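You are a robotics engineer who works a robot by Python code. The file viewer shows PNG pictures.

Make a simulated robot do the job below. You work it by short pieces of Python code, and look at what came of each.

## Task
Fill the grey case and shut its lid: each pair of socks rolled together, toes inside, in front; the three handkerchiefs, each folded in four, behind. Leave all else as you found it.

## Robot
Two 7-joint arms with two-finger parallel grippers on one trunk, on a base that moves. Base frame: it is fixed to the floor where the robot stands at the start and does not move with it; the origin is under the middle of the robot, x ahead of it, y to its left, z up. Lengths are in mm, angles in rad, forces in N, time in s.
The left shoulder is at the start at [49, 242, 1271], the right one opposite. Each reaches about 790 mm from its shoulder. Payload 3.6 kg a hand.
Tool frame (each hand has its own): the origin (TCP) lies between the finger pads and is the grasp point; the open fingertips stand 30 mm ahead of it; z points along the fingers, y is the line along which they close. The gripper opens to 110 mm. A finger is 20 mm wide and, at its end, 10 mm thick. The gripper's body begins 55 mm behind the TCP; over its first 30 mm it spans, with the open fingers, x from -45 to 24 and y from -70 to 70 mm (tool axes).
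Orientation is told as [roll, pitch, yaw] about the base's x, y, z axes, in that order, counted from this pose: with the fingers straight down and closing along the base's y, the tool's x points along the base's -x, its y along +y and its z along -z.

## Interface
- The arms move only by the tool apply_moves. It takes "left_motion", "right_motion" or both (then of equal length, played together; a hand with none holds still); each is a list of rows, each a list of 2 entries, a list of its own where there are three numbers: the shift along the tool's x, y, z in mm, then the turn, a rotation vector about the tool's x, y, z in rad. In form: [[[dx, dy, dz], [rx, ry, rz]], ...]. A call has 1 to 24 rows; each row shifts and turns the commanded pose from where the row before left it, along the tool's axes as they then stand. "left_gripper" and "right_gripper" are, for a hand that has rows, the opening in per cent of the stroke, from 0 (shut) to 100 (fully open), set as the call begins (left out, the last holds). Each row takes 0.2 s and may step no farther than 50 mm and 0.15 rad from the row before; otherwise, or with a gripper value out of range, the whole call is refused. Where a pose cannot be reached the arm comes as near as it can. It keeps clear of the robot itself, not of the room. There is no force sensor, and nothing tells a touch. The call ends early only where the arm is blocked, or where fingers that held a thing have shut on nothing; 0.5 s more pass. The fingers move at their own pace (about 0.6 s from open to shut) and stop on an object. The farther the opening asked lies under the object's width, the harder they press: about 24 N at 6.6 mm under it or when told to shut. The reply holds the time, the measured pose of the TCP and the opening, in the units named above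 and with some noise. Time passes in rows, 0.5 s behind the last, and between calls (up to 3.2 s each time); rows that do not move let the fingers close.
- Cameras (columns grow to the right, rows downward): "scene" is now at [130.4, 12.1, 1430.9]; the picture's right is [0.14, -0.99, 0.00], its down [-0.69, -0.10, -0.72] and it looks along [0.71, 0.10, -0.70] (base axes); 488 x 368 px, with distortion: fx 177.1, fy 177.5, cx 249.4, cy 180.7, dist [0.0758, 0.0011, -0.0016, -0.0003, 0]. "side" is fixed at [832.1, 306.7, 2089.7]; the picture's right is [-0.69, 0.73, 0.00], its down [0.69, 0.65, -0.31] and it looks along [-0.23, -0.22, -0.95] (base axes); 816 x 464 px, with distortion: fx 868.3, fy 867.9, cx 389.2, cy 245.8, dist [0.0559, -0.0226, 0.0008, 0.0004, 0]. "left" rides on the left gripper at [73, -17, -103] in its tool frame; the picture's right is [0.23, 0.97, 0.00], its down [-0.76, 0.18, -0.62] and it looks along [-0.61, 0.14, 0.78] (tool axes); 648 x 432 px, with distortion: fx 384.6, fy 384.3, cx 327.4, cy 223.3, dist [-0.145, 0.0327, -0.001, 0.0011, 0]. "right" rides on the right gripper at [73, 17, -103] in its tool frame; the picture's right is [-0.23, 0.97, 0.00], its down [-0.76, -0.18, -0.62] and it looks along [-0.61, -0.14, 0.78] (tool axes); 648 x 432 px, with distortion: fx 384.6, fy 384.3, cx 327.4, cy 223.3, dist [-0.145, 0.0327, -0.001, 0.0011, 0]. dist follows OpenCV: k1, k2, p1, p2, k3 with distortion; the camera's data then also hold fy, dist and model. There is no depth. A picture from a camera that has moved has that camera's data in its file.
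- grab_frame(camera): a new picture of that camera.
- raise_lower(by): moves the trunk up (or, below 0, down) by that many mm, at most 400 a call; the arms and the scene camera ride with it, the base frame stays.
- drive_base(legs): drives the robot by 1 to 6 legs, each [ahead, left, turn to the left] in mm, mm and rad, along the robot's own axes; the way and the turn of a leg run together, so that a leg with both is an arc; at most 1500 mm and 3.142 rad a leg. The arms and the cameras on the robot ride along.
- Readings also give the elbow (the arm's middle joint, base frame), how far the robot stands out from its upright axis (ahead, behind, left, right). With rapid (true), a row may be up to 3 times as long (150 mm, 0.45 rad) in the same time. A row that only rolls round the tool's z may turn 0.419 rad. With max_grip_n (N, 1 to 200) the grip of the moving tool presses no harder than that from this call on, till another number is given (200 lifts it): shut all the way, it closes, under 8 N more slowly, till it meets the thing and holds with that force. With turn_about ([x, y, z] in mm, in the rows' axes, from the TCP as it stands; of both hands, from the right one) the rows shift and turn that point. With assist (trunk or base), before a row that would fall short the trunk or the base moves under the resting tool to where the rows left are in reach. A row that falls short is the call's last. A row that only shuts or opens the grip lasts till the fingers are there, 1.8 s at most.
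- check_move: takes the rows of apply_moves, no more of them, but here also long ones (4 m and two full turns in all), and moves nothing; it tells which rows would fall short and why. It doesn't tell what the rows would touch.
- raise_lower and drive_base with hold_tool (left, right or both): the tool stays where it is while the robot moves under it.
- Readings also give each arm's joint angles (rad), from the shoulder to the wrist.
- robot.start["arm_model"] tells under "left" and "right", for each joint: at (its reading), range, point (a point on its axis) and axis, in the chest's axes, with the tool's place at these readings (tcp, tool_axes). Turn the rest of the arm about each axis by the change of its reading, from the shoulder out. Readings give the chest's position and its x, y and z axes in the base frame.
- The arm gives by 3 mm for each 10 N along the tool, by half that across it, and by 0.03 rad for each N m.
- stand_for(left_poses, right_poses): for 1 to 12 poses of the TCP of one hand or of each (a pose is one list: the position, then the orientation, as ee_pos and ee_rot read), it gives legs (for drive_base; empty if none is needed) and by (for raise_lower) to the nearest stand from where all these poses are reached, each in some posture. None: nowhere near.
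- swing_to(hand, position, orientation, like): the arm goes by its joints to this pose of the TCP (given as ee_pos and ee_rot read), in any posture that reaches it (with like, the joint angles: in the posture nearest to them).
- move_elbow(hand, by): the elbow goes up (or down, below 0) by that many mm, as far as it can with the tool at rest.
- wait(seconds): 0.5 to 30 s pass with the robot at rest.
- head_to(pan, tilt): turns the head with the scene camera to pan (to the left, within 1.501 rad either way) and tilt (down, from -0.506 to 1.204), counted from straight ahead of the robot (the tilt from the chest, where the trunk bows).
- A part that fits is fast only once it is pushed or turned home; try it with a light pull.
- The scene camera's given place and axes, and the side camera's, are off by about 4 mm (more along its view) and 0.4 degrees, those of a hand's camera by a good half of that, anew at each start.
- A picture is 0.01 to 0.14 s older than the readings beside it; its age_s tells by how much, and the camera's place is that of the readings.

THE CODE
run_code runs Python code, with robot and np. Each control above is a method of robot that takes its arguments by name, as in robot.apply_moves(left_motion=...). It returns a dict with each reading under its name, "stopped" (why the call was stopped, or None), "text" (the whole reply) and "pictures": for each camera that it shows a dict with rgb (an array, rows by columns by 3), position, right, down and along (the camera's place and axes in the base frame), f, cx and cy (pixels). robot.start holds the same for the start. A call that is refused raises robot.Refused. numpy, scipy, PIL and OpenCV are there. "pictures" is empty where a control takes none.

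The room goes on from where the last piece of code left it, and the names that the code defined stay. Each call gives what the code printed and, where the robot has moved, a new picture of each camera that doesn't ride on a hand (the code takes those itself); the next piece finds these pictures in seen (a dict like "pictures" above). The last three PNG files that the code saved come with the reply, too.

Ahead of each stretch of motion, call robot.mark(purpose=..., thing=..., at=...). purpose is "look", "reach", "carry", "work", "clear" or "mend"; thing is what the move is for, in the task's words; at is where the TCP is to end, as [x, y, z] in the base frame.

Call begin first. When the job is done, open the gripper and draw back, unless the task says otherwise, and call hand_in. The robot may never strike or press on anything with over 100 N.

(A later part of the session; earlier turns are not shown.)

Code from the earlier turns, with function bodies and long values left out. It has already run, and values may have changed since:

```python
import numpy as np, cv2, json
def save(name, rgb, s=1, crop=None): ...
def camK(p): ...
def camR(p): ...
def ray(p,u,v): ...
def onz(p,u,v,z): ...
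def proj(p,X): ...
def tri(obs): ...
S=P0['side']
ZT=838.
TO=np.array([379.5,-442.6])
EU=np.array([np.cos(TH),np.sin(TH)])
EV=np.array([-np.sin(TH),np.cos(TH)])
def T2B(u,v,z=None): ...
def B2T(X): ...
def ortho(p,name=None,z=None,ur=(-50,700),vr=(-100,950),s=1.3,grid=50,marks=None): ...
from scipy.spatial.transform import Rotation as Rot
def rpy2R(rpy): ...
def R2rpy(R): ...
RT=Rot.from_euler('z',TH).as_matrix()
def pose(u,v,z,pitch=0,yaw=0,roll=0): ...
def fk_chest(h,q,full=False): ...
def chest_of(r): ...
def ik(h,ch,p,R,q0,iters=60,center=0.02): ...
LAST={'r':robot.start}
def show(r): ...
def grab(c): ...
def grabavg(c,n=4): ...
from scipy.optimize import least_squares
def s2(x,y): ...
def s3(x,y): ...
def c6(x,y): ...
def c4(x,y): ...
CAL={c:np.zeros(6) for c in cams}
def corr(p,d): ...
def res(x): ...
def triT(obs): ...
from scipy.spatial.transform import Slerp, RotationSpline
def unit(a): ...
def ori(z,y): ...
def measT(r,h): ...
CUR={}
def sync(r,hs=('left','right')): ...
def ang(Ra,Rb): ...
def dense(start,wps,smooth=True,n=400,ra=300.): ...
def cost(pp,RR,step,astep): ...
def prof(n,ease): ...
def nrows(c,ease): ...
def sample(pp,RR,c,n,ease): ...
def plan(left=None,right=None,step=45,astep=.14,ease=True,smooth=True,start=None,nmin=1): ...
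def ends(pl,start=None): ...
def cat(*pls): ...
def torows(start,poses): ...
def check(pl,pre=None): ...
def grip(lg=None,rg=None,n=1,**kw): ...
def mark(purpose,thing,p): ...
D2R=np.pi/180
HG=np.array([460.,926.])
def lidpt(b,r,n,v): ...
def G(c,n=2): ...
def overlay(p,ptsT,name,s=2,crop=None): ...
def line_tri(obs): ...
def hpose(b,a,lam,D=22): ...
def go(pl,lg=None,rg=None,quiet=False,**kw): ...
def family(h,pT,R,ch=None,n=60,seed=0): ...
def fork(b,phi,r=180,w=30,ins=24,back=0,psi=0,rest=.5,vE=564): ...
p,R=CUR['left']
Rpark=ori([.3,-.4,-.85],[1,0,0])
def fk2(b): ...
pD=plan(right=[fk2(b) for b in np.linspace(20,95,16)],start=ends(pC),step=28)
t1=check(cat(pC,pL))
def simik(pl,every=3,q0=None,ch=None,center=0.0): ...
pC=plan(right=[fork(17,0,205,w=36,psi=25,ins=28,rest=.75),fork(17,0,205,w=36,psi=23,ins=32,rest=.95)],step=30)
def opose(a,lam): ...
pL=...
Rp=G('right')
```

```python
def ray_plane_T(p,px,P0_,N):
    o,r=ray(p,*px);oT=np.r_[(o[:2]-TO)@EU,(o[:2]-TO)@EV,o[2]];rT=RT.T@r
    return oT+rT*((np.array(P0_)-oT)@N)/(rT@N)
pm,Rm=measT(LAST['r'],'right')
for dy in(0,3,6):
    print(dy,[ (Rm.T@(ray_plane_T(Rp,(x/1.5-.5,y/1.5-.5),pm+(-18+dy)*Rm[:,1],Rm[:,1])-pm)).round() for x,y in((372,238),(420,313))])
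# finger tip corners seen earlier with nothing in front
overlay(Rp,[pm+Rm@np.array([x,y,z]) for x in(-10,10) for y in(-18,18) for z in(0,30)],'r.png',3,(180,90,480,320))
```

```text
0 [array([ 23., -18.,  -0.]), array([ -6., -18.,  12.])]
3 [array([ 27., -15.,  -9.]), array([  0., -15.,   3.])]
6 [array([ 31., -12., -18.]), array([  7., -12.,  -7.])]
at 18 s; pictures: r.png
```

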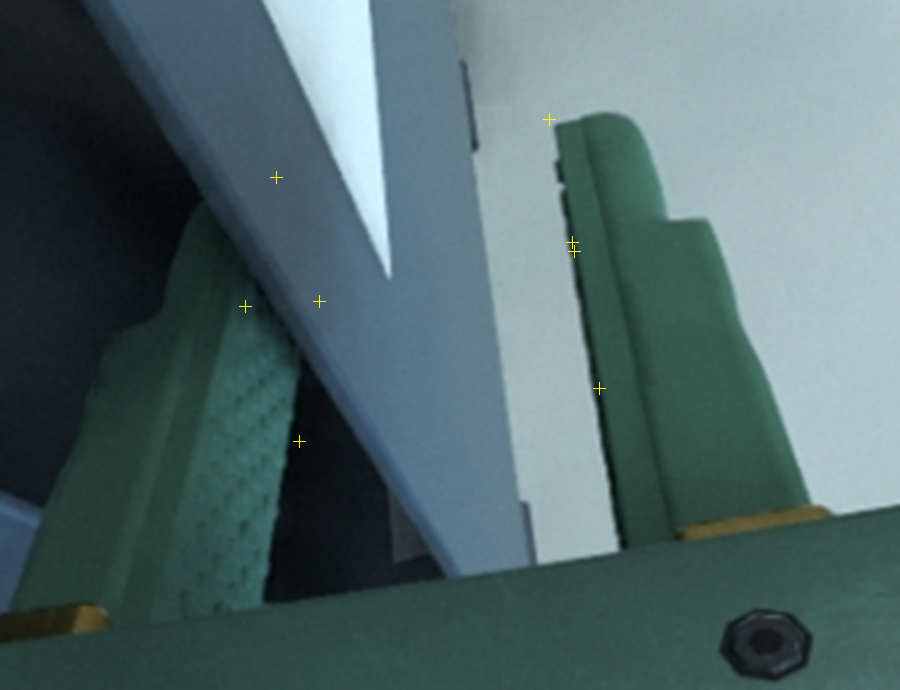

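```python
p,R=CUR['left']
pL=plan(left=[(p-42*R[:,2]+[-3,0,0],opose(12,30)),(np.array([40,790,1118.]),opose(35,35))])
pL={'left':[CUR['left']]+pL['left']}
t=check(pL)
def fk2(b):
    return fork(b,np.interp(b,[30,55,108],[0,15,52]),np.interp(b,[70,100],[205,150]),w=36,psi=np.interp(b,[17,55],[23,0]),ins=np.interp(b,[17,55,100],[32,30,26]),rest=1)
if 'every row' in t:
    mark('clear','handle of the lid',pL['left'][-1][0]);go(pL,lg=36)
    pD=plan(right=[fk2(b) for b in np.linspace(20,93,16)],step=26)
    t=check(pD)
    if 'every row' in t:
        mark('work','lid of the grey case',pD['right'][-1][0]);go(pD)
        Rp=G('right');save('r.png',Rp['rgb'],1.5)
```

```text
check: every row is in reach
t=20.9 stopped=None
l: T[  41.6  789.4 1118.2] z[ 0.47 -0.57 -0.67] y[ 0.82 -0.    0.57] open 35.8 q[-1.04  1.04  1.91  2.27  2.87 -1.73 -0.9 ] elb[-286.3  924.  1084.1]
r: T[278.8 565.9 995.1] z[ 0.38  0.92 -0.11] y[ 0.29 -0.    0.96] open 36.7 q[ 1.14  0.16 -1.13  1.68 -2.52  0.52 -1.26] elb[ 98.4 133.1 941.1]
check: every row is in reach
t=24.6 stopped=None
l: T[  41.4  789.8 1118.4] z[ 0.47 -0.57 -0.67] y[0.82 0.   0.57] open 35.8 q[-1.04  1.04  1.91  2.27  2.86 -1.73 -0.9 ] elb[-286.2  924.1 1084.9]
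r: T[ 468.8  569.5 1086.1] z[ 0.66  0.75 -0.03] y[ 0.75 -0.66 -0.04] open 36.1 q[ 1.86 -0.11 -1.86  0.85 -0.76 -0.18 -0.42] elb[ 148.1  217.4 1134. ]
at 25 s; pictures: scene, side, r.png
```

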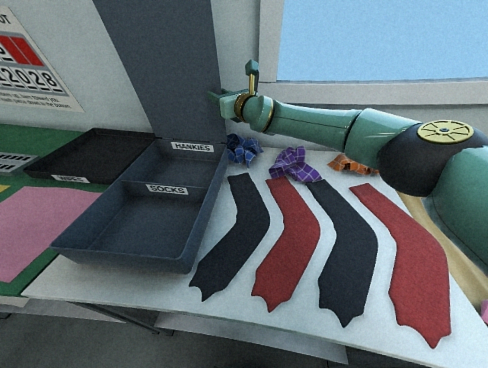

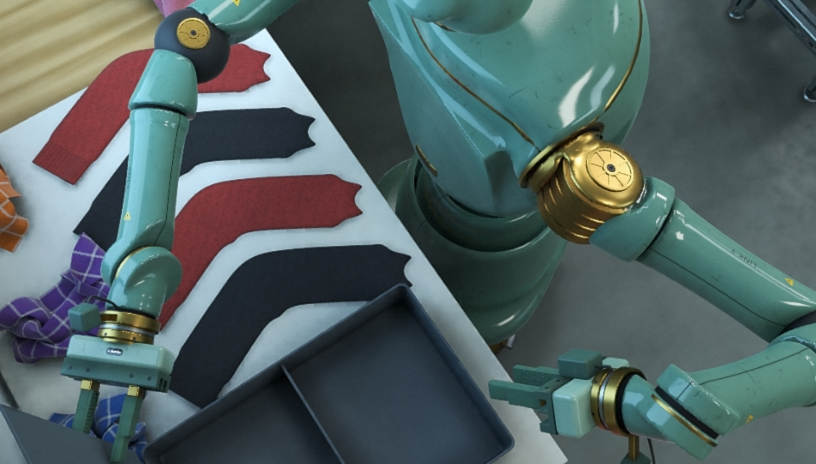

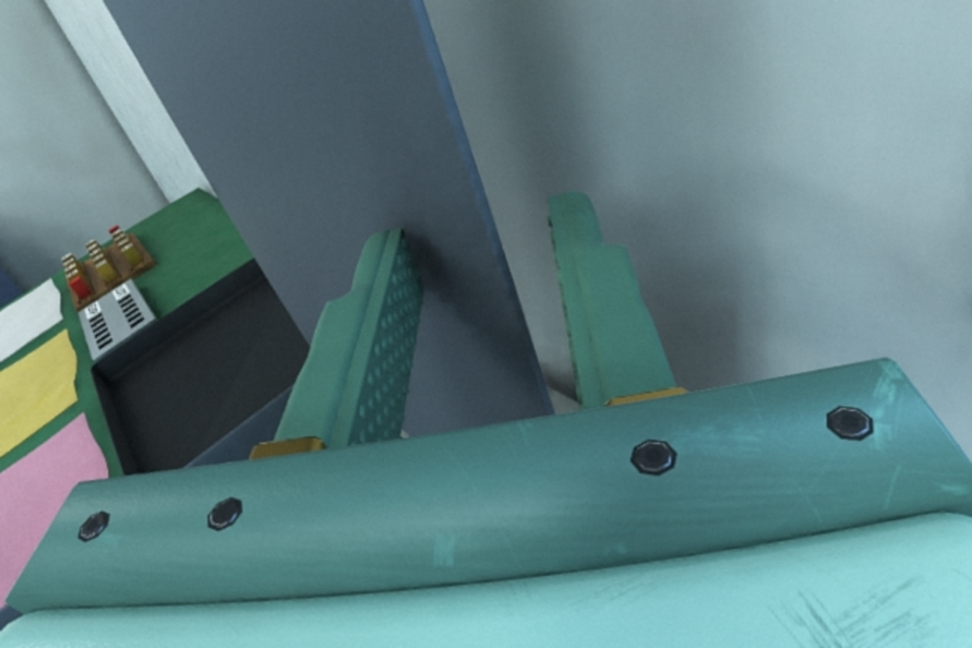

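```python
def lid_angle(Rp,pxs,s=1.5):
    pts=np.array([ray_plane_T(Rp,(x/s-.5,y/s-.5),[0,564,0],np.array([0,1.,0])) for x,y in pxs])
    return pts.round(1)
print(lid_angle(Rp,[(415,0),(475,200),(549,412)]))
pD=plan(right=[fk2(b) for b in (96,100)],step=14)
t=check(pD)
if 'every row' in t:
    go(pD);Rp=G('right');save('r.png',Rp['rgb'],1.5)
    Cc=G('scene',4);overlay(Cc,[lidpt(100,r,0,v) for r in (0,100,200,300,400) for v in (564,832)],'c.png',4,(80,0,300,200))
```

```text
[[ 470.   564.  1150.9]
 [ 469.2  564.  1115.1]
 [ 471.1  564.  1052.4]]
check: every row is in reach
t=25.6 stopped=None
l: T[  41.8  789.6 1118.4] z[ 0.47 -0.57 -0.67] y[0.82 0.   0.57] open 35.8 q[-1.04  1.04  1.91  2.27  2.86 -1.73 -0.9 ] elb[-286.2  924.1 1084.9]
r: T[ 484.1  572.2 1074. ] z[ 0.71  0.69 -0.12] y[ 0.68 -0.73 -0.12] open 36.2 q[ 1.95 -0.22 -2.1   0.73 -0.45 -0.15 -0.38] elb[ 138.5  247.7 1151.9]
at 26 s; pictures: scene, side, r.png, c.png
```

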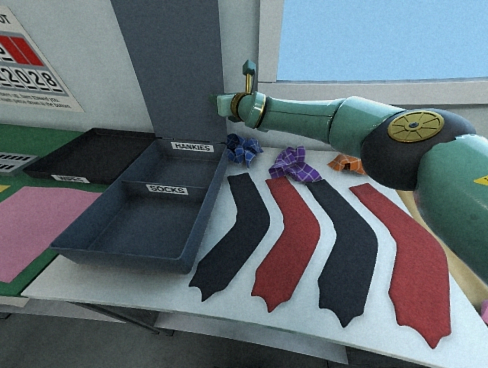

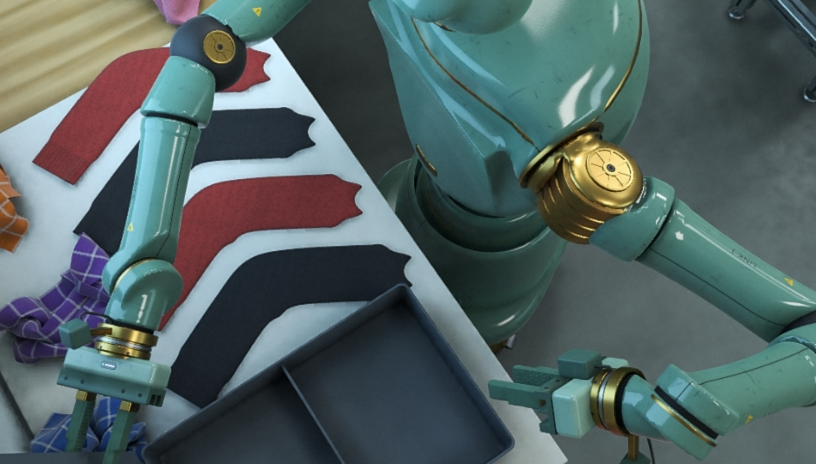

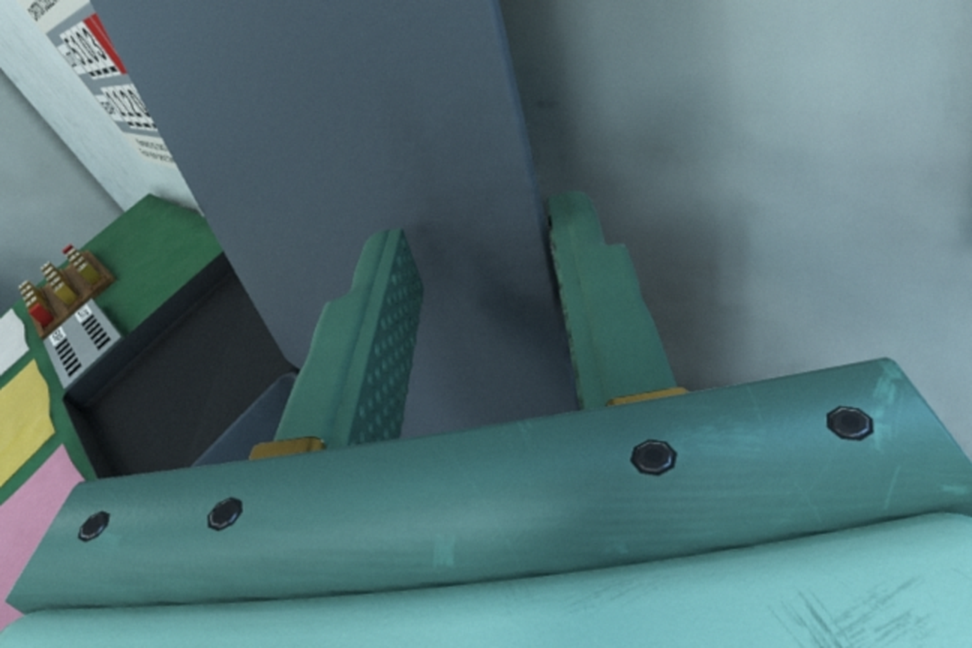

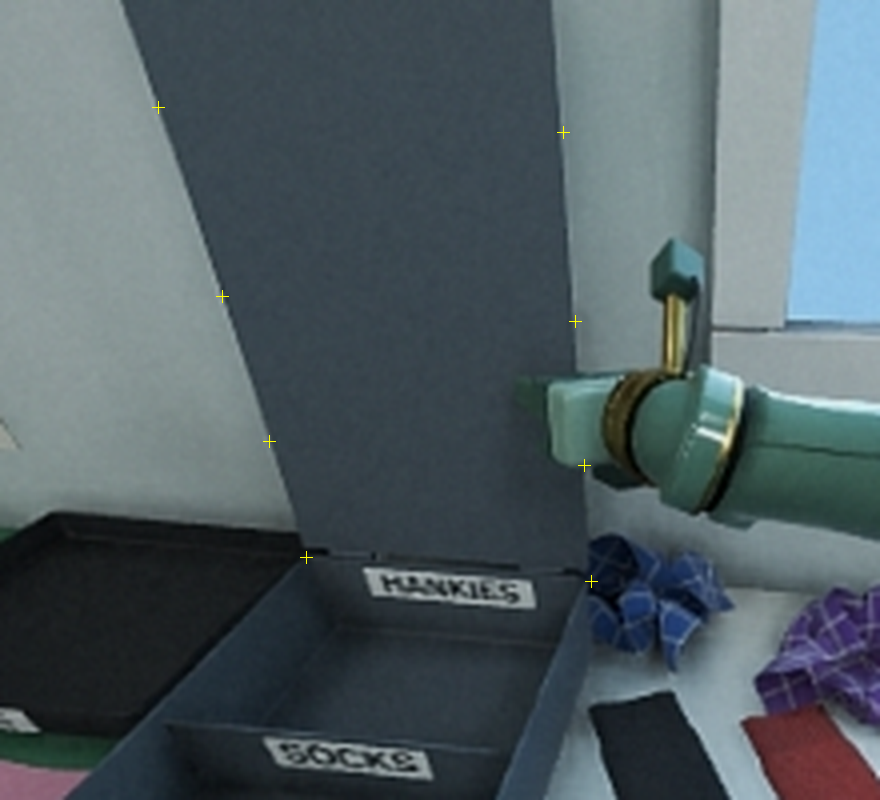

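```python
p,R=CUR['right']
c=R[:,1];t_=R[:,2]
rows=[(p+4*c,R),(p+8*c,R),(p+12*c-2*t_,R),(p+15*c-8*t_,R),(p+17*c-20*t_,R),(p+18*c-42*t_,R),(p+18*c-65*t_,R)]
pl={'right':rows};t=check(pl)
if 'every row' in t:
    mark('clear','lid of the grey case',rows[-1][0]);go(pl)
    Rp=G('right');save('r.png',Rp['rgb'],1.5)
    Cc=G('scene',4);Ss=G('side',3)
    overlay(Cc,[lidpt(104,r,0,v) for r in (0,100,200,300,400) for v in (564,832)],'c.png',4,(30,0,300,290))
    ortho(Ss,'o.png',z=924,ur=(0,550),vr=(450,900),s=2)
```

```text
check: every row is in reach
t=27.4 stopped=None
l: T[  41.4  789.7 1118.5] z[ 0.47 -0.57 -0.67] y[0.82 0.   0.57] open 35.8 q[-1.04  1.04  1.91  2.27  2.86 -1.73 -0.9 ] elb[-286.4  924.  1084.2]
r: T[ 449.4  513.7 1079.3] z[ 0.72  0.69 -0.13] y[ 0.68 -0.73 -0.11] open 36.1 q[ 2.12  0.02 -2.19  1.23 -0.25 -0.41 -0.37] elb[ 140.9  174.3 1206.1]
at 27 s; pictures: scene, side, r.png, c.png, o.png
```

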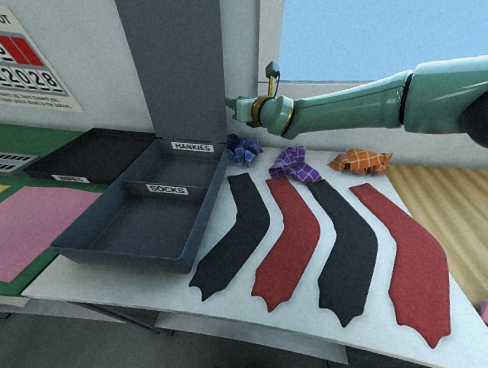

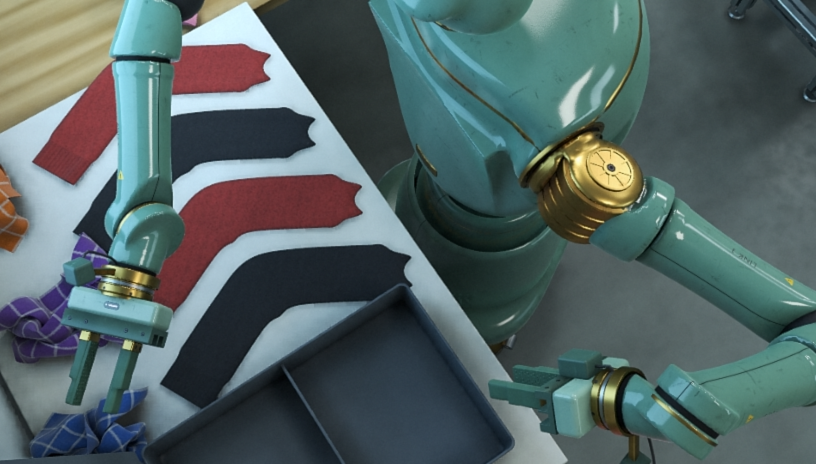

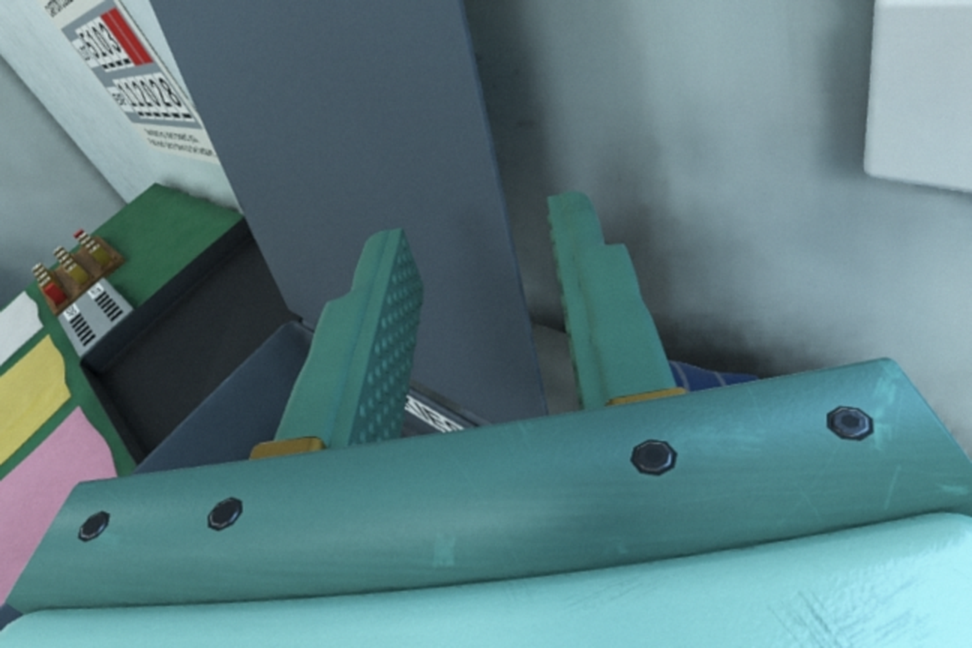

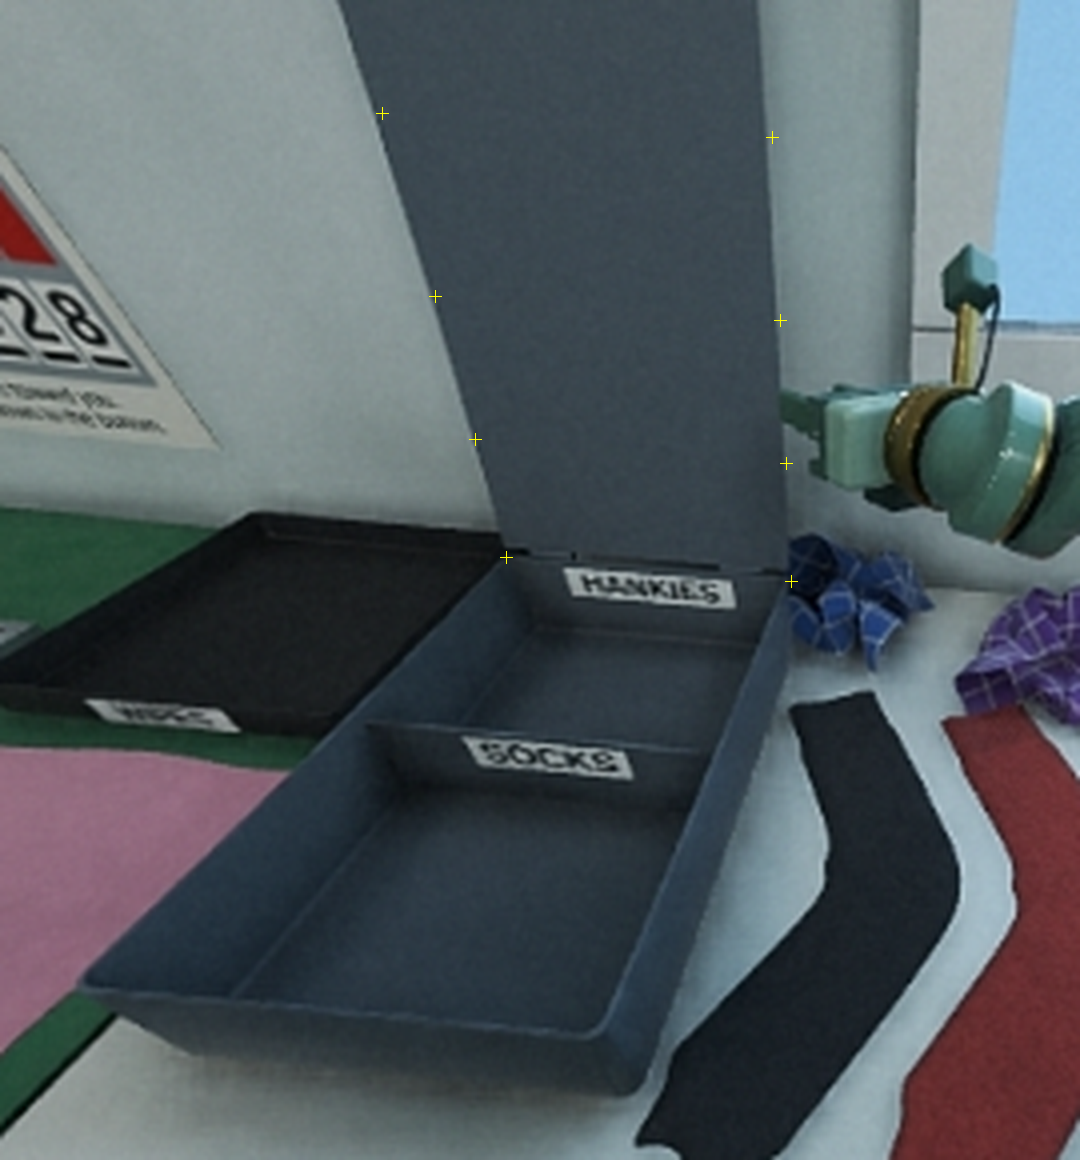

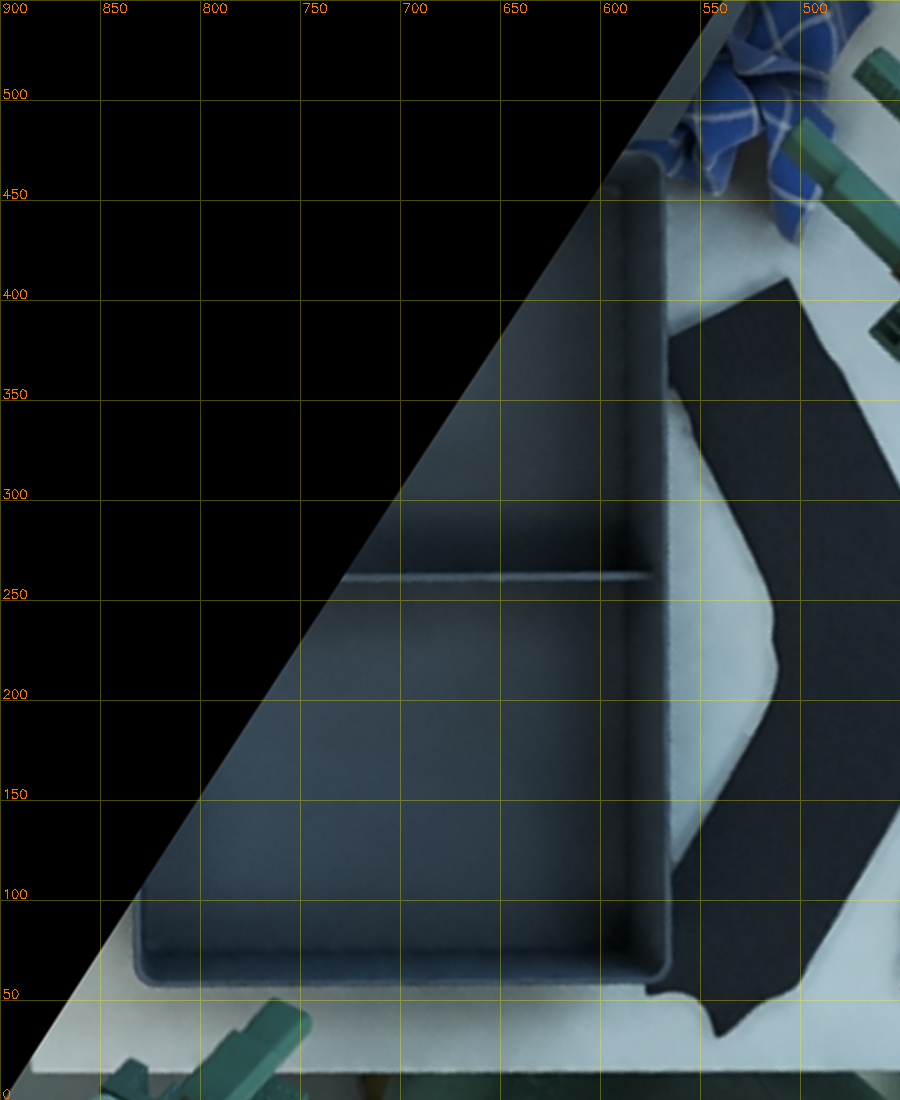

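```python
def vert(yaw_deg,tilt=0,lean=0):
    # closing axis y at yaw (from +u); tilt: fingers point along +y by that angle; lean: fingers point along +x
    a=yaw_deg*D2R;y=np.array([np.cos(a),np.sin(a),0]);z=np.array([0,0,-1.]);x=np.cross(y,z)
    t=tilt*D2R;z2=np.cos(t)*z+np.sin(t)*y;y2=np.cos(t)*y-np.sin(t)*z
    l=lean*D2R;z3=np.cos(l)*z2+np.sin(l)*x
    return ori(z3,y2)
def tip(u,v,h,R):  # TCP so that the fingertip centre is h above the table
    return (np.array([u,v,ZT+h])-30*R[:,2],R)
def segd(a,b,c,d):
    t=np.linspace(0,1,15)[:,None];A=a+(b-a)*t;B=c+(d-c)*t
    return np.linalg.norm(A[:,None]-B[None],axis=2).min()
def armsegs(h,q,ch):
    x,R,pts,_=fk_chest(h,q,True);P=(ch[1]@np.vstack([pts,x]).T).T+ch[0]
    return [(P[1],P[3],55),(P[3],P[5],45),(P[5],P[7]+(P[5]-P[7])*.3,60)]
def clearance(ql,qr,ch=None):
    ch=ch or chest_of(LAST['r'])
    return min(segd(a,b,c,d)-r1-r2 for a,b,r1 in armsegs('left',ql,ch) for c,d,r2 in armsegs('right',qr,ch))
FY,LY=-30.4,27.2
for yl in (FY,FY+180):
    print('left',yl)
    for q,e in family('left',*tip(52,111,2,vert(yl)),n=30)[::2]:print(q.round(2),e.round())
for yr in (LY,LY+180):
    print('right',yr)
    for q,e in family('right',*tip(365,87,2,vert(yr)),n=30)[::3]:print(q.round(2),e.round())
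```

```text
left -30.4
left 149.6
right 27.2
[ 1.33 -0.32  0.89  1.17 -0.09 -2.32  1.33] [ 122.  232. 1001.]
[ 2.13  0.48 -2.55  1.17  2.6  -1.21  1.76] [ 115.   26. 1193.]
[ 1.93  0.64 -2.07  1.17 -1.72  1.48 -2.02] [ 105.   -9. 1144.]
[ 1.96  0.62 -2.13  1.17 -1.66  1.45 -2.02] [ 106.   -6. 1150.]
[ 2.1   0.52 -2.45  1.17 -1.32  1.26 -2.03] [ 113.   16. 1184.]
[ 2.14  0.48 -2.55  1.17 -1.21  1.21 -2.05] [ 115.   26. 1193.]
right 207.2
[ 1.75  0.69 -1.72  1.17  2.13 -1.69 -1.05] [ 100.  -19. 1106.]
[ 2.1   0.53 -2.44  1.17  2.51 -1.26 -1.33] [ 113.   16. 1183.]
[ 1.74  0.69 -1.7   1.17 -2.06  1.7   1.06] [  99.  -19. 1103.]
[ 1.86  0.66 -1.93  1.17 -1.85  1.56  1.11] [ 103.  -15. 1128.]
[ 1.93  0.64 -2.07  1.17 -1.72  1.48  1.12] [ 105.   -9. 1144.]
[ 2.1   0.52 -2.45  1.17 -1.32  1.26  1.11] [ 113.   17. 1184.]
[ 2.14  0.48 -2.55  1.17 -1.21  1.21  1.09] [ 115.   26. 1193.]
[ 2.14  0.48 -2.55  1.17 -1.21  1.21  1.09] [ 115.   26. 1193.]
at 27 s; pictures: none, as the robot has not moved
```

```python
F=np.array([np.cos(FY*D2R),np.sin(FY*D2R)]);Ld=np.array([np.cos(LY*D2R),np.sin(LY*D2R)])
TOE0=np.array([27.,125.5]);CUF0=np.array([402.5,106.3]);DV=np.array([0,138.1])
fp=TOE0+3*DV+48*F;lp=CUF0+3*DV-58*Ld
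print(fp,lp)
Rf=vert(FY);Rl=vert(LY)
pR=[(np.array([330,450,1030.]),None),tip(*fp,70,Rf),tip(*fp,12,Rf)]
pR[0]=(pR[0][0],Slerp([0,1],Rot.from_matrix([CUR['right'][1],Rf]))(.45).as_matrix())
pL=[(np.array([170,740,1070.]),Slerp([0,1],Rot.from_matrix([CUR['left'][1],Rl]))(.45).as_matrix()),tip(*lp,110,Rl),tip(*lp,12,Rl)]
pl=plan(left=pL,right=pR);print(len(pl['left']));check(pl);simik(pl,every=2)
```

```text
[ 68.40065612 515.51037932] [350.91385035 494.08832023]
14
check: left hand would fall short: row 10, 11, 12, 13, 14 (row 10: joint 1, 2 at its end (1 is at the shoulder); short by 22.0 mm and 0.035 rad; the last pose is in reach with the trunk moved by 50.0 mm; with assist the robot looks for a place from which the rows are in reach)
l 0 [  65.  784. 1109.] [-1.08  1.12  1.9   2.27  2.75 -1.68 -0.82] err 0.0 0.0 elb [-266.  934. 1096.]
l 2 [ 142.  756. 1081.] [-1.13  1.47  1.83  2.23  2.46 -1.69 -0.39] err 0.0 0.0 elb [-162.  954. 1124.]
l 4 [ 207.  708. 1056.] [-1.13  1.81  1.72  2.11  2.31 -1.76 -0.03] err 0.0 0.0 elb [ -57.  936. 1145.]
l 6 [ 262.  639. 1040.] [-1.13  2.14  1.63  1.93  2.25 -1.79  0.19] err 0.0 0.0 elb [  32.  886. 1163.]
l 8 [ 309.  566. 1024.] [-1.13  2.47  1.55  1.65  2.26 -1.81  0.32] err 0.0 0.0 elb [ 100.  810. 1176.]
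l 9 [ 331.  529. 1012.] [-1.13  2.55  1.5   1.47  2.29 -1.83  0.36] err 43.9 0.09 elb [ 112.  791. 1177.]
l 10 [349. 497. 989.] [-1.13  2.55  1.44  1.32  2.34 -1.85  0.42] err 115.5 0.24 elb [ 112.  791. 1176.]
l 11 [351. 494. 947.] [-1.13  2.55  1.34  1.31  2.31 -1.73  0.39] err 129.5 0.27 elb [ 112.  791. 1173.]
l 12 [351. 494. 902.] [-1.13  2.55  1.24  1.32  2.26 -1.58  0.32] err 138.3 0.29 elb [ 112.  792. 1170.]
l 13 [351. 494. 880.] [-1.13  2.55  1.19  1.32  2.23 -1.5   0.3 ] err 145.2 0.3 elb [ 112.  792. 1168.]
r 0 [ 438.  501. 1073.] [ 2.19  0.05 -2.24  1.31 -0.22 -0.35 -0.39] err 0.0 0.0 elb [ 136.  164. 1224.]
r 2 [ 392.  466. 1054.] [ 2.41  0.07 -2.42  1.53 -0.14 -0.15 -0.43] err 0.0 0.0 elb [ 107.  155. 1283.]
r 4 [ 336.  450. 1032.] [ 2.58 -0.01 -2.53  1.66 -0.13  0.07 -0.44] err 0.0 0.0 elb [  75.  177. 1325.]
r 6 [ 255.  461. 1011.] [ 2.76 -0.17 -2.53  1.81 -0.1   0.22 -0.39] err 0.0 0.0 elb [  32.  225. 1357.]
r 8 [171. 484. 993.] [ 2.92 -0.33 -2.43  1.91 -0.06  0.36 -0.32] err 0.0 0.0 elb [ -15.  275. 1371.]
r 10 [ 90. 508. 966.] [ 2.92 -0.38 -2.24  1.88 -0.37  0.6  -0.02] err 13.8 0.04 elb [ -23.  294. 1365.]
r 11 [ 69. 515. 943.] [ 2.75 -0.38 -2.16  1.8  -0.67  0.8   0.13] err 17.6 0.05 elb [  14.  295. 1340.]
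r 12 [ 68. 516. 902.] [ 2.54 -0.38 -2.15  1.77 -0.98  0.84  0.33] err 16.1 0.04 elb [  57.  295. 1298.]
r 13 [ 68. 516. 880.] [ 2.4  -0.38 -2.14  1.76 -1.19  0.89  0.44] err 9.1 0.03 elb [  79.  295. 1268.]
at 27 s; pictures: scene, side
```

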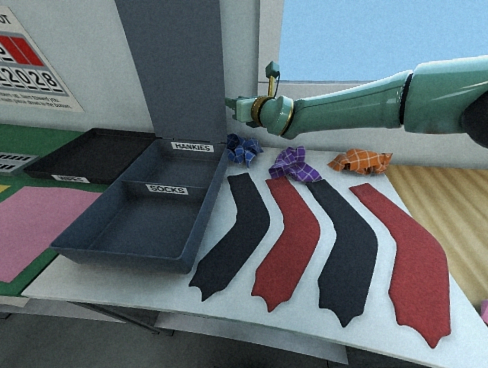

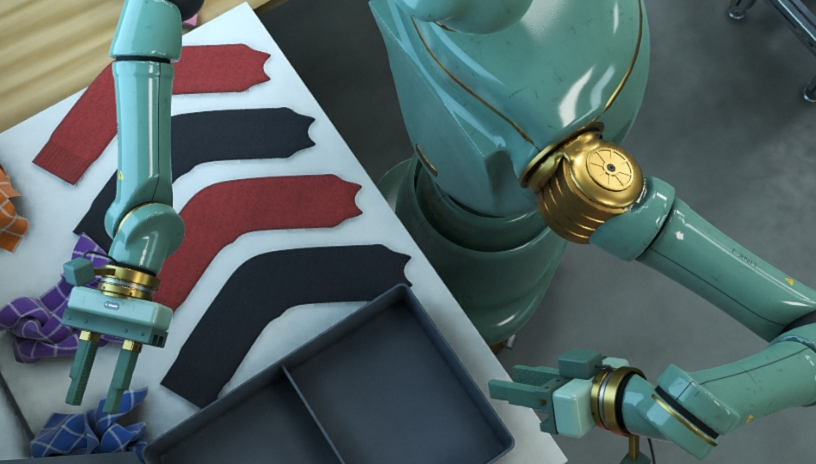

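```python
def swing_sim(h,q1,n=11,pr=True):
    r=LAST['r'];ch=chest_of(r);q0=np.array(r[h+'_joint angles']);P=[]
    for t in np.linspace(0,1,n):
        q=q0+(q1-q0)*t;x,R,pts,_=fk_chest(h,q,True);X=B2T(ch[0]+ch[1]@x);P.append(X)
        if pr:print(round(t,1),X.round(),(RT.T@ch[1]@R)[:,2].round(2),'elb',B2T(ch[0]+ch[1]@pts[3]).round())
    P=np.array(P);d=unit(P[-1]-P[0]);s=np.clip((P-P[0])@d,0,np.linalg.norm(P[-1]-P[0]))
    return np.linalg.norm(P-P[0]-s[:,None]*d,axis=1).max(),P[:,2].min(),P[:,0].max()
ch=chest_of(LAST['r'])
for yaw in (LY,LY+180):
  for tgt in ((lp[0],lp[1],1010),(300,520,1060),(250,560,1100)):
    for seed in ([1.9,.6,-2,1.3,-1.7,1.5,2 if yaw==LY else -1],[1.6,.7,-1.5,1.3,-2.2,1.7,2 if yaw==LY else -1],[1.9,.6,-2,1.3,2.4,-1.5,0 if yaw==LY else 2.5]):
        q,e,ea,pts=ik('left',ch,T2B(*tgt),RT@vert(yaw),seed,center=0)
        print(round(yaw),np.round(tgt),q.round(2),round(e,1),B2T(pts[3]).round(),np.round(swing_sim('left',q,21,False)))
```

```text
27 [ 351.  494. 1010.] [ 2.14  0.24 -1.94  1.15 -1.69  1.77  2.32] 0.0 [ 137.  688. 1216.] [290. 993. 410.]
27 [ 351.  494. 1010.] [ 1.92  0.28 -1.52  1.15 -2.2   2.1   2.22] 0.0 [ 148.  697. 1160.] [308. 997. 377.]
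27 [ 351.  494. 1010.] [ 2.16  0.23 -1.98  1.15  2.57 -1.75  0.26] 0.0 [ 135.  686. 1221.] [137. 971. 351.]
27 [ 300  520 1060] [ 2.29  0.41 -1.91  1.43 -1.68  1.84  2.41] 0.0 [ 109.  738. 1252.] [ 261. 1050.  357.]
27 [ 300  520 1060] [ 2.01  0.44 -1.49  1.43 -2.17  2.22  2.29] 0.0 [ 130.  746. 1187.] [ 274. 1052.  314.]
27 [ 300  520 1060] [ 2.33  0.39 -1.98  1.43  2.65 -1.78  0.37] 0.0 [ 105.  734. 1263.] [ 121. 1031.  300.]
27 [ 250  560 1100] [ 2.42  0.58 -1.91  1.66 -1.66  1.91  2.42] 0.0 [  71.  787. 1275.] [ 241. 1092.  310.]
27 [ 250  560 1100] [ 2.1   0.61 -1.46  1.66 -2.13  2.32  2.3 ] 0.0 [ 101.  794. 1206.] [ 253. 1093.  263.]
27 [ 250  560 1100] [ 2.49  0.56 -2.    1.66  2.73 -1.84  0.44] 0.0 [  64.  782. 1289.] [ 111. 1063.  250.]
207 [ 351.  494. 1010.] [ 2.14  0.24 -1.94  1.15 -1.68  1.77 -0.82] 0.0 [ 136.  688. 1217.] [290. 993. 410.]
207 [ 351.  494. 1010.] [ 1.93  0.28 -1.54  1.15 -2.18  2.09 -0.92] 0.0 [ 148.  697. 1163.] [308. 997. 378.]
207 [ 351.  494. 1010.] [ 2.38  0.07 -2.45  1.14  2.84 -1.47  2.98] 16.1 [ 115.  643. 1273.] [244. 940. 361.]
207 [ 300  520 1060] [ 2.29  0.41 -1.92  1.43 -1.67  1.83 -0.73] 0.0 [ 109.  737. 1253.] [ 261. 1050.  358.]
207 [ 300  520 1060] [ 2.02  0.44 -1.5   1.43 -2.15  2.2  -0.85] 0.0 [ 129.  746. 1189.] [ 274. 1052.  316.]
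207 [ 300  520 1060] [ 2.61  0.17 -2.49  1.42  2.84 -1.45  2.98] 24.7 [  71.  675. 1330.] [247. 995. 316.]
207 [ 250  560 1100] [ 2.43  0.58 -1.91  1.66 -1.66  1.91 -0.72] 0.0 [  71.  787. 1276.] [ 240. 1092.  311.]
207 [ 250  560 1100] [ 2.11  0.61 -1.47  1.66 -2.11  2.31 -0.84] 0.0 [ 100.  794. 1209.] [ 253. 1093.  264.]
207 [ 250  560 1100] [ 2.82  0.29 -2.54  1.64  2.84 -1.46  2.98] 31.2 [  19.  713. 1367.] [ 247. 1032.  270.]
at 27 s; pictures: none, as the robot has not moved
```

```python
def swing(h,ps,like):
    r=robot.swing_to(hand=h,position=[float(x) for x in T2B(*ps[0])],orientation=[float(x) for x in R2rpy(RT@ps[1])],like=[float(x) for x in like])
    LAST['r']=r;show(r);CUR[h]=ps
    m=measT(r,h);print('  dev',(m[0]-ps[0]).round(1),round(ang(m[1],ps[1]),3))
    if r['stopped']:sync(r,[h]);raise RuntimeError(r['stopped'])
    return r
for q,e in family('right',*tip(*fp,2,Rf),n=40)[::2]:print(q.round(2),e.round())
tg=tip(fp[0]+10,fp[1]-20,110,Rf)
q,e,ea,pts=ik('right',ch,T2B(*tg[0]),RT@Rf,[2.0,-.1,-1.7,1.75,-1.7,1.4,.5],center=0);print(q.round(2),e)
print(swing_sim('right',q))
Rmid=Slerp([0,1],Rot.from_matrix([CUR['right'][1],Rf]))(.7).as_matrix()
pl=plan(right=[(np.array([330,430,1000.]),Rmid),tip(fp[0]+10,fp[1]-20,90,Rf),tip(*fp,12,Rf)]);check(pl);simik(pl,2)
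```

```text
[ 1.73 -0.17 -1.71  1.76  2.03 -1.75 -1.71] [ 143.  238. 1096.]
[ 2.01 -0.24 -1.91  1.76  2.11 -1.36 -1.88] [ 132.  257. 1174.]
[ 2.23 -0.34 -2.06  1.76  2.25 -1.06 -2.06] [ 105.  284. 1230.]
[ 1.13 -0.22 -1.28  1.76  2.84  2.81 -0.57] [ 83. 251. 943.]
[ 1.56 -0.16 -1.59  1.76 -2.45  2.    0.21] [ 137.  234. 1049.]
[ 1.8  -0.19 -1.77  1.76 -2.08  1.64  0.41] [ 143.  242. 1118.]
[ 1.94 -0.22 -1.87  1.76 -1.89  1.45  0.48] [ 137.  251. 1156.]
[ 2.03 -0.25 -1.93  1.76 -1.76  1.32  0.51] [ 130.  260. 1181.]
[ 2.22 -0.33 -2.06  1.76 -1.48  1.07  0.52] [ 107.  282. 1227.]
[ 2.27 -0.36 -2.09  1.76 -1.41  1.01  0.51] [  99.  289. 1237.]
[ 2.18 -0.1  -1.72  1.81 -1.68  1.56  0.34] 4.466496153008752e-05
0.0 [ 449.  514. 1081.] [ 0.72  0.69 -0.12] elb [ 141.  174. 1206.]
0.1 [ 399.  553. 1061.] [ 0.56  0.79 -0.25] elb [ 140.  178. 1209.]
0.2 [ 346.  580. 1042.] [ 0.38  0.84 -0.38] elb [ 139.  183. 1212.]
0.3 [ 291.  596. 1024.] [ 0.21  0.84 -0.5 ] elb [ 138.  188. 1214.]
0.4 [ 240.  600. 1008.] [ 0.06  0.78 -0.62] elb [ 136.  192. 1217.]
0.5 [194. 594. 994.] [-0.05  0.69 -0.72] elb [ 135.  196. 1220.]
0.6 [156. 580. 983.] [-0.12  0.56 -0.82] elb [ 133.  201. 1223.]
0.7 [126. 561. 975.] [-0.15  0.41 -0.9 ] elb [ 131.  205. 1225.]
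0.8 [103. 540. 972.] [-0.14  0.27 -0.95] elb [ 130.  209. 1228.]
0.9 [ 88. 517. 973.] [-0.08  0.12 -0.99] elb [ 128.  213. 1231.]
1.0 [ 78. 496. 978.] [-0. -0. -1.] elb [ 126.  217. 1233.]
(np.float64(97.58824351102109), np.float64(971.7), np.float64(449.3))
check: every row is in reach
r 0 [ 448.  502. 1072.] [ 2.16  0.04 -2.23  1.25 -0.26 -0.32 -0.38] err 0.0 0.0 elb [ 139.  167. 1215.]
r 2 [ 429.  467. 1049.] [ 2.29  0.06 -2.37  1.34 -0.27 -0.05 -0.43] err 0.0 0.0 elb [ 124.  158. 1252.]
r 4 [ 397.  444. 1029.] [ 2.41  0.02 -2.48  1.4  -0.3   0.21 -0.47] err 0.0 0.0 elb [ 107.  167. 1283.]
r 6 [ 358.  432. 1010.] [ 2.5  -0.05 -2.55  1.43 -0.37  0.47 -0.48] err 1.0 0.0 elb [  91.  189. 1304.]
r 8 [300. 433. 994.] [ 2.58 -0.13 -2.55  1.52 -0.47  0.66 -0.43] err 0.3 0.0 elb [  73.  214. 1321.]
r 10 [217. 449. 985.] [ 2.73 -0.22 -2.49  1.73 -0.43  0.65 -0.31] err 0.0 0.0 elb [  35.  243. 1348.]
r 12 [135. 470. 977.] [ 2.86 -0.33 -2.36  1.86 -0.38  0.68 -0.21] err 0.0 0.0 elb [  -4.  278. 1362.]
r 14 [ 74. 502. 942.] [ 2.76 -0.38 -2.19  1.82 -0.64  0.81  0.07] err 13.4 0.04 elb [  14.  295. 1340.]
r 15 [ 69. 511. 901.] [ 2.55 -0.38 -2.16  1.79 -0.95  0.82  0.32] err 16.8 0.05 elb [  54.  295. 1302.]
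r 16 [ 68. 516. 880.] [ 2.41 -0.38 -2.14  1.76 -1.17  0.89  0.44] err 10.3 0.03 elb [  78.  295. 1269.]
at 27 s; pictures: scene, side
```

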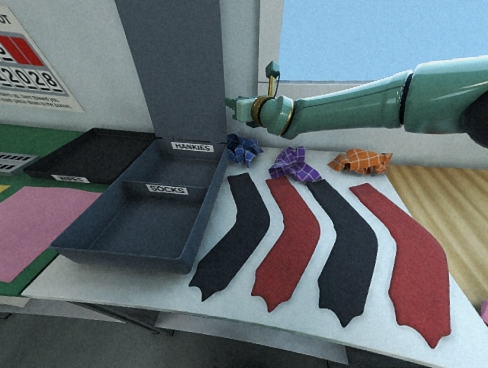

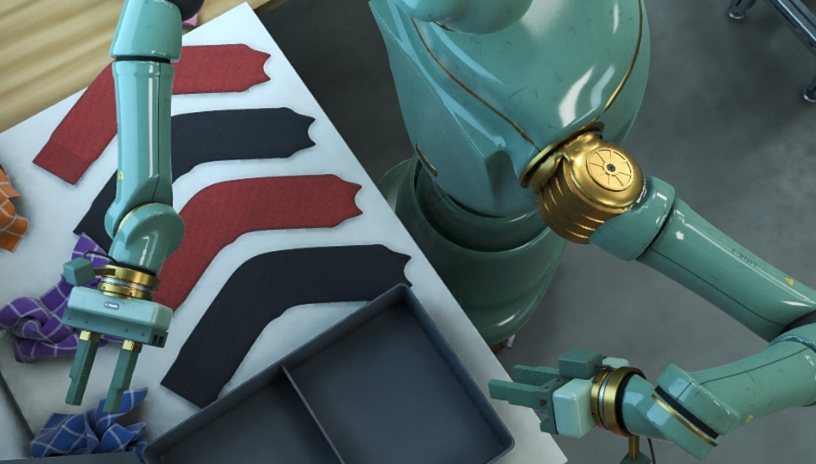

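```python
fp=TOE0+3*DV+50*F+np.array([-2,-3.])
tg=tip(fp[0]+8,fp[1]-15,125,Rf)
q,e,ea,pts=ik('right',ch,T2B(*tg[0]),RT@Rf,[2.05,-.1,-1.6,1.75,-1.85,1.7,.3],center=0);print(q.round(2),e,swing_sim('right',q,21,False))
mark('reach','foot of the black sock',tip(*fp,1,Rf)[0])
swing('right',tg,q)
pl=plan(right=[tip(*fp,70,Rf),tip(*fp,10,Rf)])
pl['right']+=[tip(*fp,4,Rf),tip(*fp,1,Rf)]
go(pl,rg=44)
Rp=G('right');save('r.png',Rp['rgb'],2)
```

```text
[ 2.09 -0.09 -1.59  1.81 -1.83  1.75  0.3 ] 3.878279432803446e-06 (np.float64(101.9763973208256), np.float64(978.1), np.float64(449.3))
t=30.9 stopped=None
l: T[  41.3  789.7 1118.5] z[ 0.47 -0.57 -0.67] y[0.82 0.   0.57] open 35.8 q[-1.03  1.04  1.91  2.27  2.87 -1.73 -0.89] elb[-286.4  924.  1084.2]
r: T[ 75.7 496.7 992.8] z[ 0.  0. -1.] y[ 0.87 -0.5   0.  ] open 36.1 q[ 2.1  -0.09 -1.6   1.81 -1.81  1.74  0.3 ] elb[ 134.   214.8 1211.1]
  dev [-0.4  0.2 -0.2] 0.005
t=32.5 stopped=None
l: T[  41.3  789.7 1118.5] z[ 0.47 -0.57 -0.67] y[0.82 0.   0.57] open 35.8 q[-1.03  1.04  1.91  2.27  2.87 -1.73 -0.89] elb[-286.4  924.  1084.2]
r: T[ 67.8 511.4 869.4] z[ 0.  0. -1.] y[ 0.86 -0.51  0.  ] open 44.2 q[ 1.87 -0.19 -1.82  1.78 -1.99  1.54  0.46] elb[ 141.7  242.4 1137.1]
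at 32 s; pictures: scene, side, r.png
```

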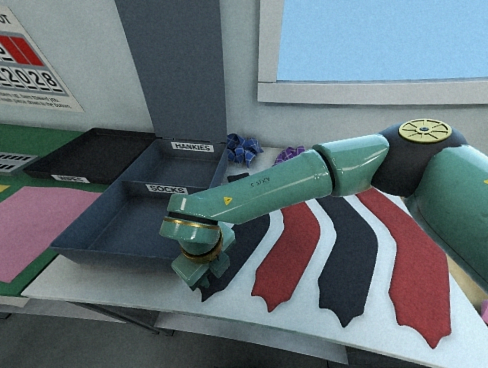

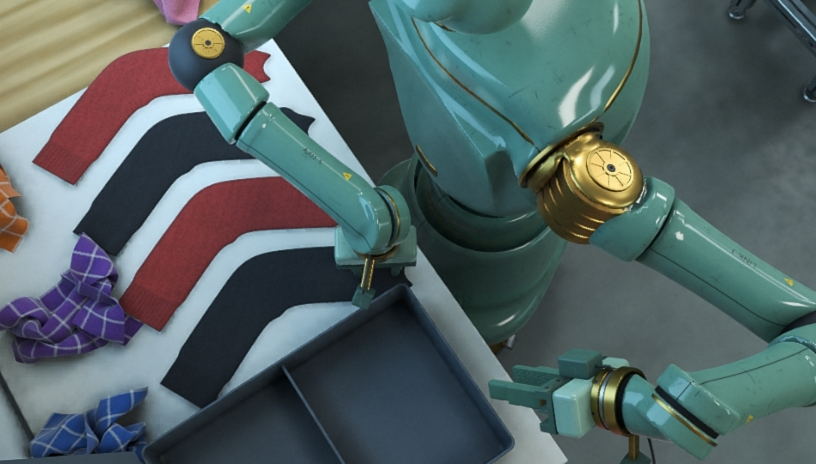

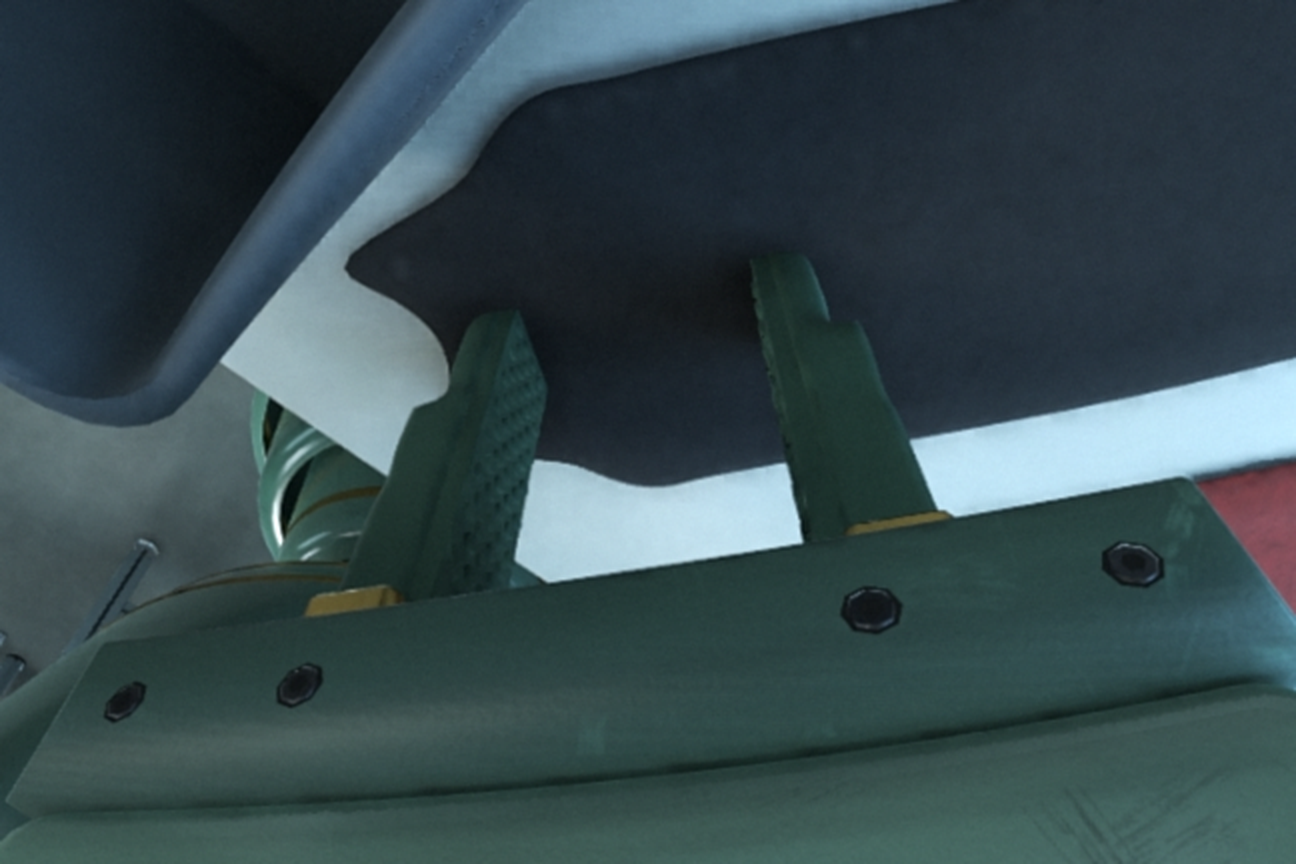

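```python
Sc=corr(S,CAL['side'])
raw=ortho(Sc,None,z=842,ur=(0,450),vr=(-50,200),s=4,grid=0).astype(float)
redness=raw[...,0]-(raw[...,1]+raw[...,2])/2
m=(cv2.GaussianBlur(redness,(0,0),2)>32).astype(np.uint8)
n,lab=cv2.connectedComponents(m);m=(lab==lab[int((450-100)*4),int((200-85)*4)]).astype(np.uint8)
cnt=max(cv2.findContours(m,cv2.RETR_EXTERNAL,cv2.CHAIN_APPROX_NONE)[0],key=len)[:,0,:]
# R2 has a clean white surround
raw=ortho(Sc,None,z=842,ur=(0,450),vr=(226,476),s=4,grid=0).astype(float)
m=(cv2.GaussianBlur(raw[...,0]-(raw[...,1]+raw[...,2])/2,(0,0),2)>24).astype(np.uint8)
n,lab=cv2.connectedComponents(m);m=(lab==lab[int((450-100)*4),int((200-85)*4)]).astype(np.uint8)
cnt=max(cv2.findContours(m,cv2.RETR_EXTERNAL,cv2.CHAIN_APPROX_NONE)[0],key=len)[::12,0,:]
OUT=np.c_[450-(cnt[:,1]+.5)/4,476-(cnt[:,0]+.5)/4-276.2]   # outline of sock 0
def edgepts(p,roi,thr):
    g=cv2.GaussianBlur(p['rgb'].astype(float).mean(2),(0,0),1);mm=(g<thr).astype(np.uint8)
    cs=cv2.findContours(mm,cv2.RETR_LIST,cv2.CHAIN_APPROX_NONE)[0];pts=np.vstack([c[:,0,:] for c in cs])
    return pts[[roi(*q) for q in pts]]
pxs=[(950,2),(800,33),(650,68),(545,93),(500,127),(468,177),(400,218),(345,267),(400,302),(440,345),(560,462),(650,486),(760,468),(950,432),(1100,401),(1290,359)]
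def dist_out(P,O):
    A=O;B=np.roll(O,-1,0);d=B-A;t=np.clip(((P[:,None]-A)*d).sum(2)/(d*d).sum(1),0,1)
    D=np.linalg.norm(P[:,None]-A-t[...,None]*d,axis=2).min(1)
    sg=np.array([cv2.pointPolygonTest(O.astype(np.float32),(float(a),float(b)),False) for a,b in P]);return D*np.where(sg>0,-1,1)
def f(x):
    P=np.array([ray_plane_T(Rp,s2(*q),[0,0,842+x[2]],np.array([0,0,1.]))[:2]+x[:2] for q in pxs]);return dist_out(P,OUT+3*DV)
s=least_squares(f,[0,0,0.],loss='soft_l1');print(s.x.round(1),s.fun.round(1))
print(np.mean([measT(robot.wait(seconds=0.5),'right')[0]],0) if False else '')
ortho(Rp,'o.png',z=842,ur=(0,200),vr=(400,600),s=4,grid=20,marks=list(OUT+3*DV)[::2]);
```

```text
[ 4.3 -4.2  3.7] [ 0.1 -0.1 -0.1 -0.  -0.1 -0.8  0.5  0.9 -0.4 -0.5  0.2  0.8  0.9 -0.1
 -0.8 -0.5]
at 32 s; pictures: o.png
```

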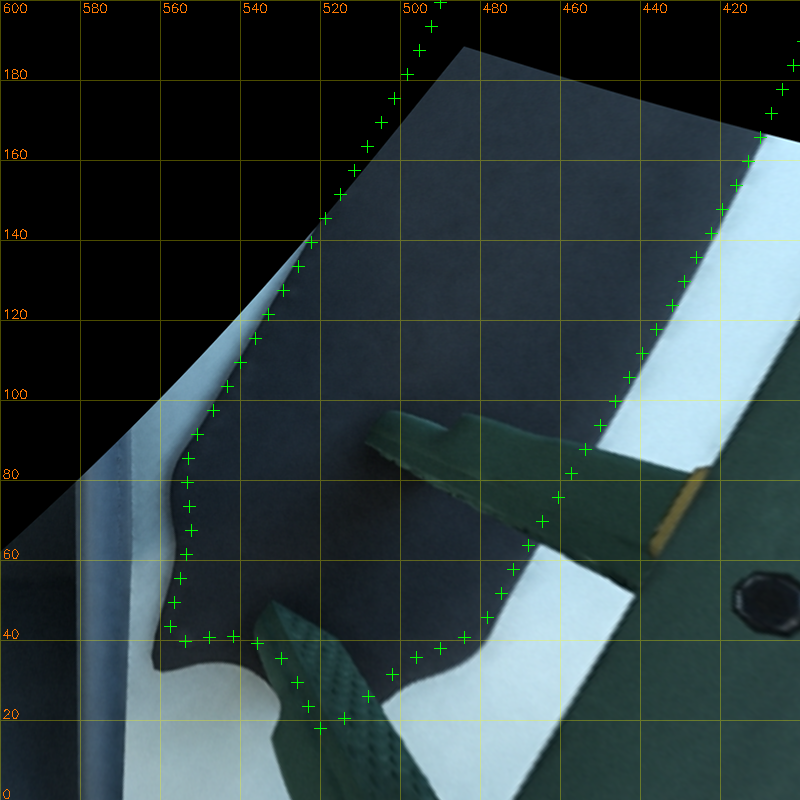

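```python
grip(rg=0)
Rp=G('right');save('r.png',Rp['rgb'],2)
```

```text
t=34.2 stopped=None
l: T[  41.3  789.8 1118.5] z[ 0.47 -0.57 -0.67] y[0.82 0.   0.57] open 35.8 q[-1.03  1.04  1.91  2.27  2.87 -1.73 -0.89] elb[-286.4  924.  1084.2]
r: T[ 67.9 511.4 869.6] z[ 0. -0. -1.] y[ 0.86 -0.51  0.  ] open 3.4 q[ 1.88 -0.19 -1.82  1.78 -1.99  1.54  0.46] elb[ 141.9  242.6 1137.9]
at 34 s; pictures: scene, side, r.png
```

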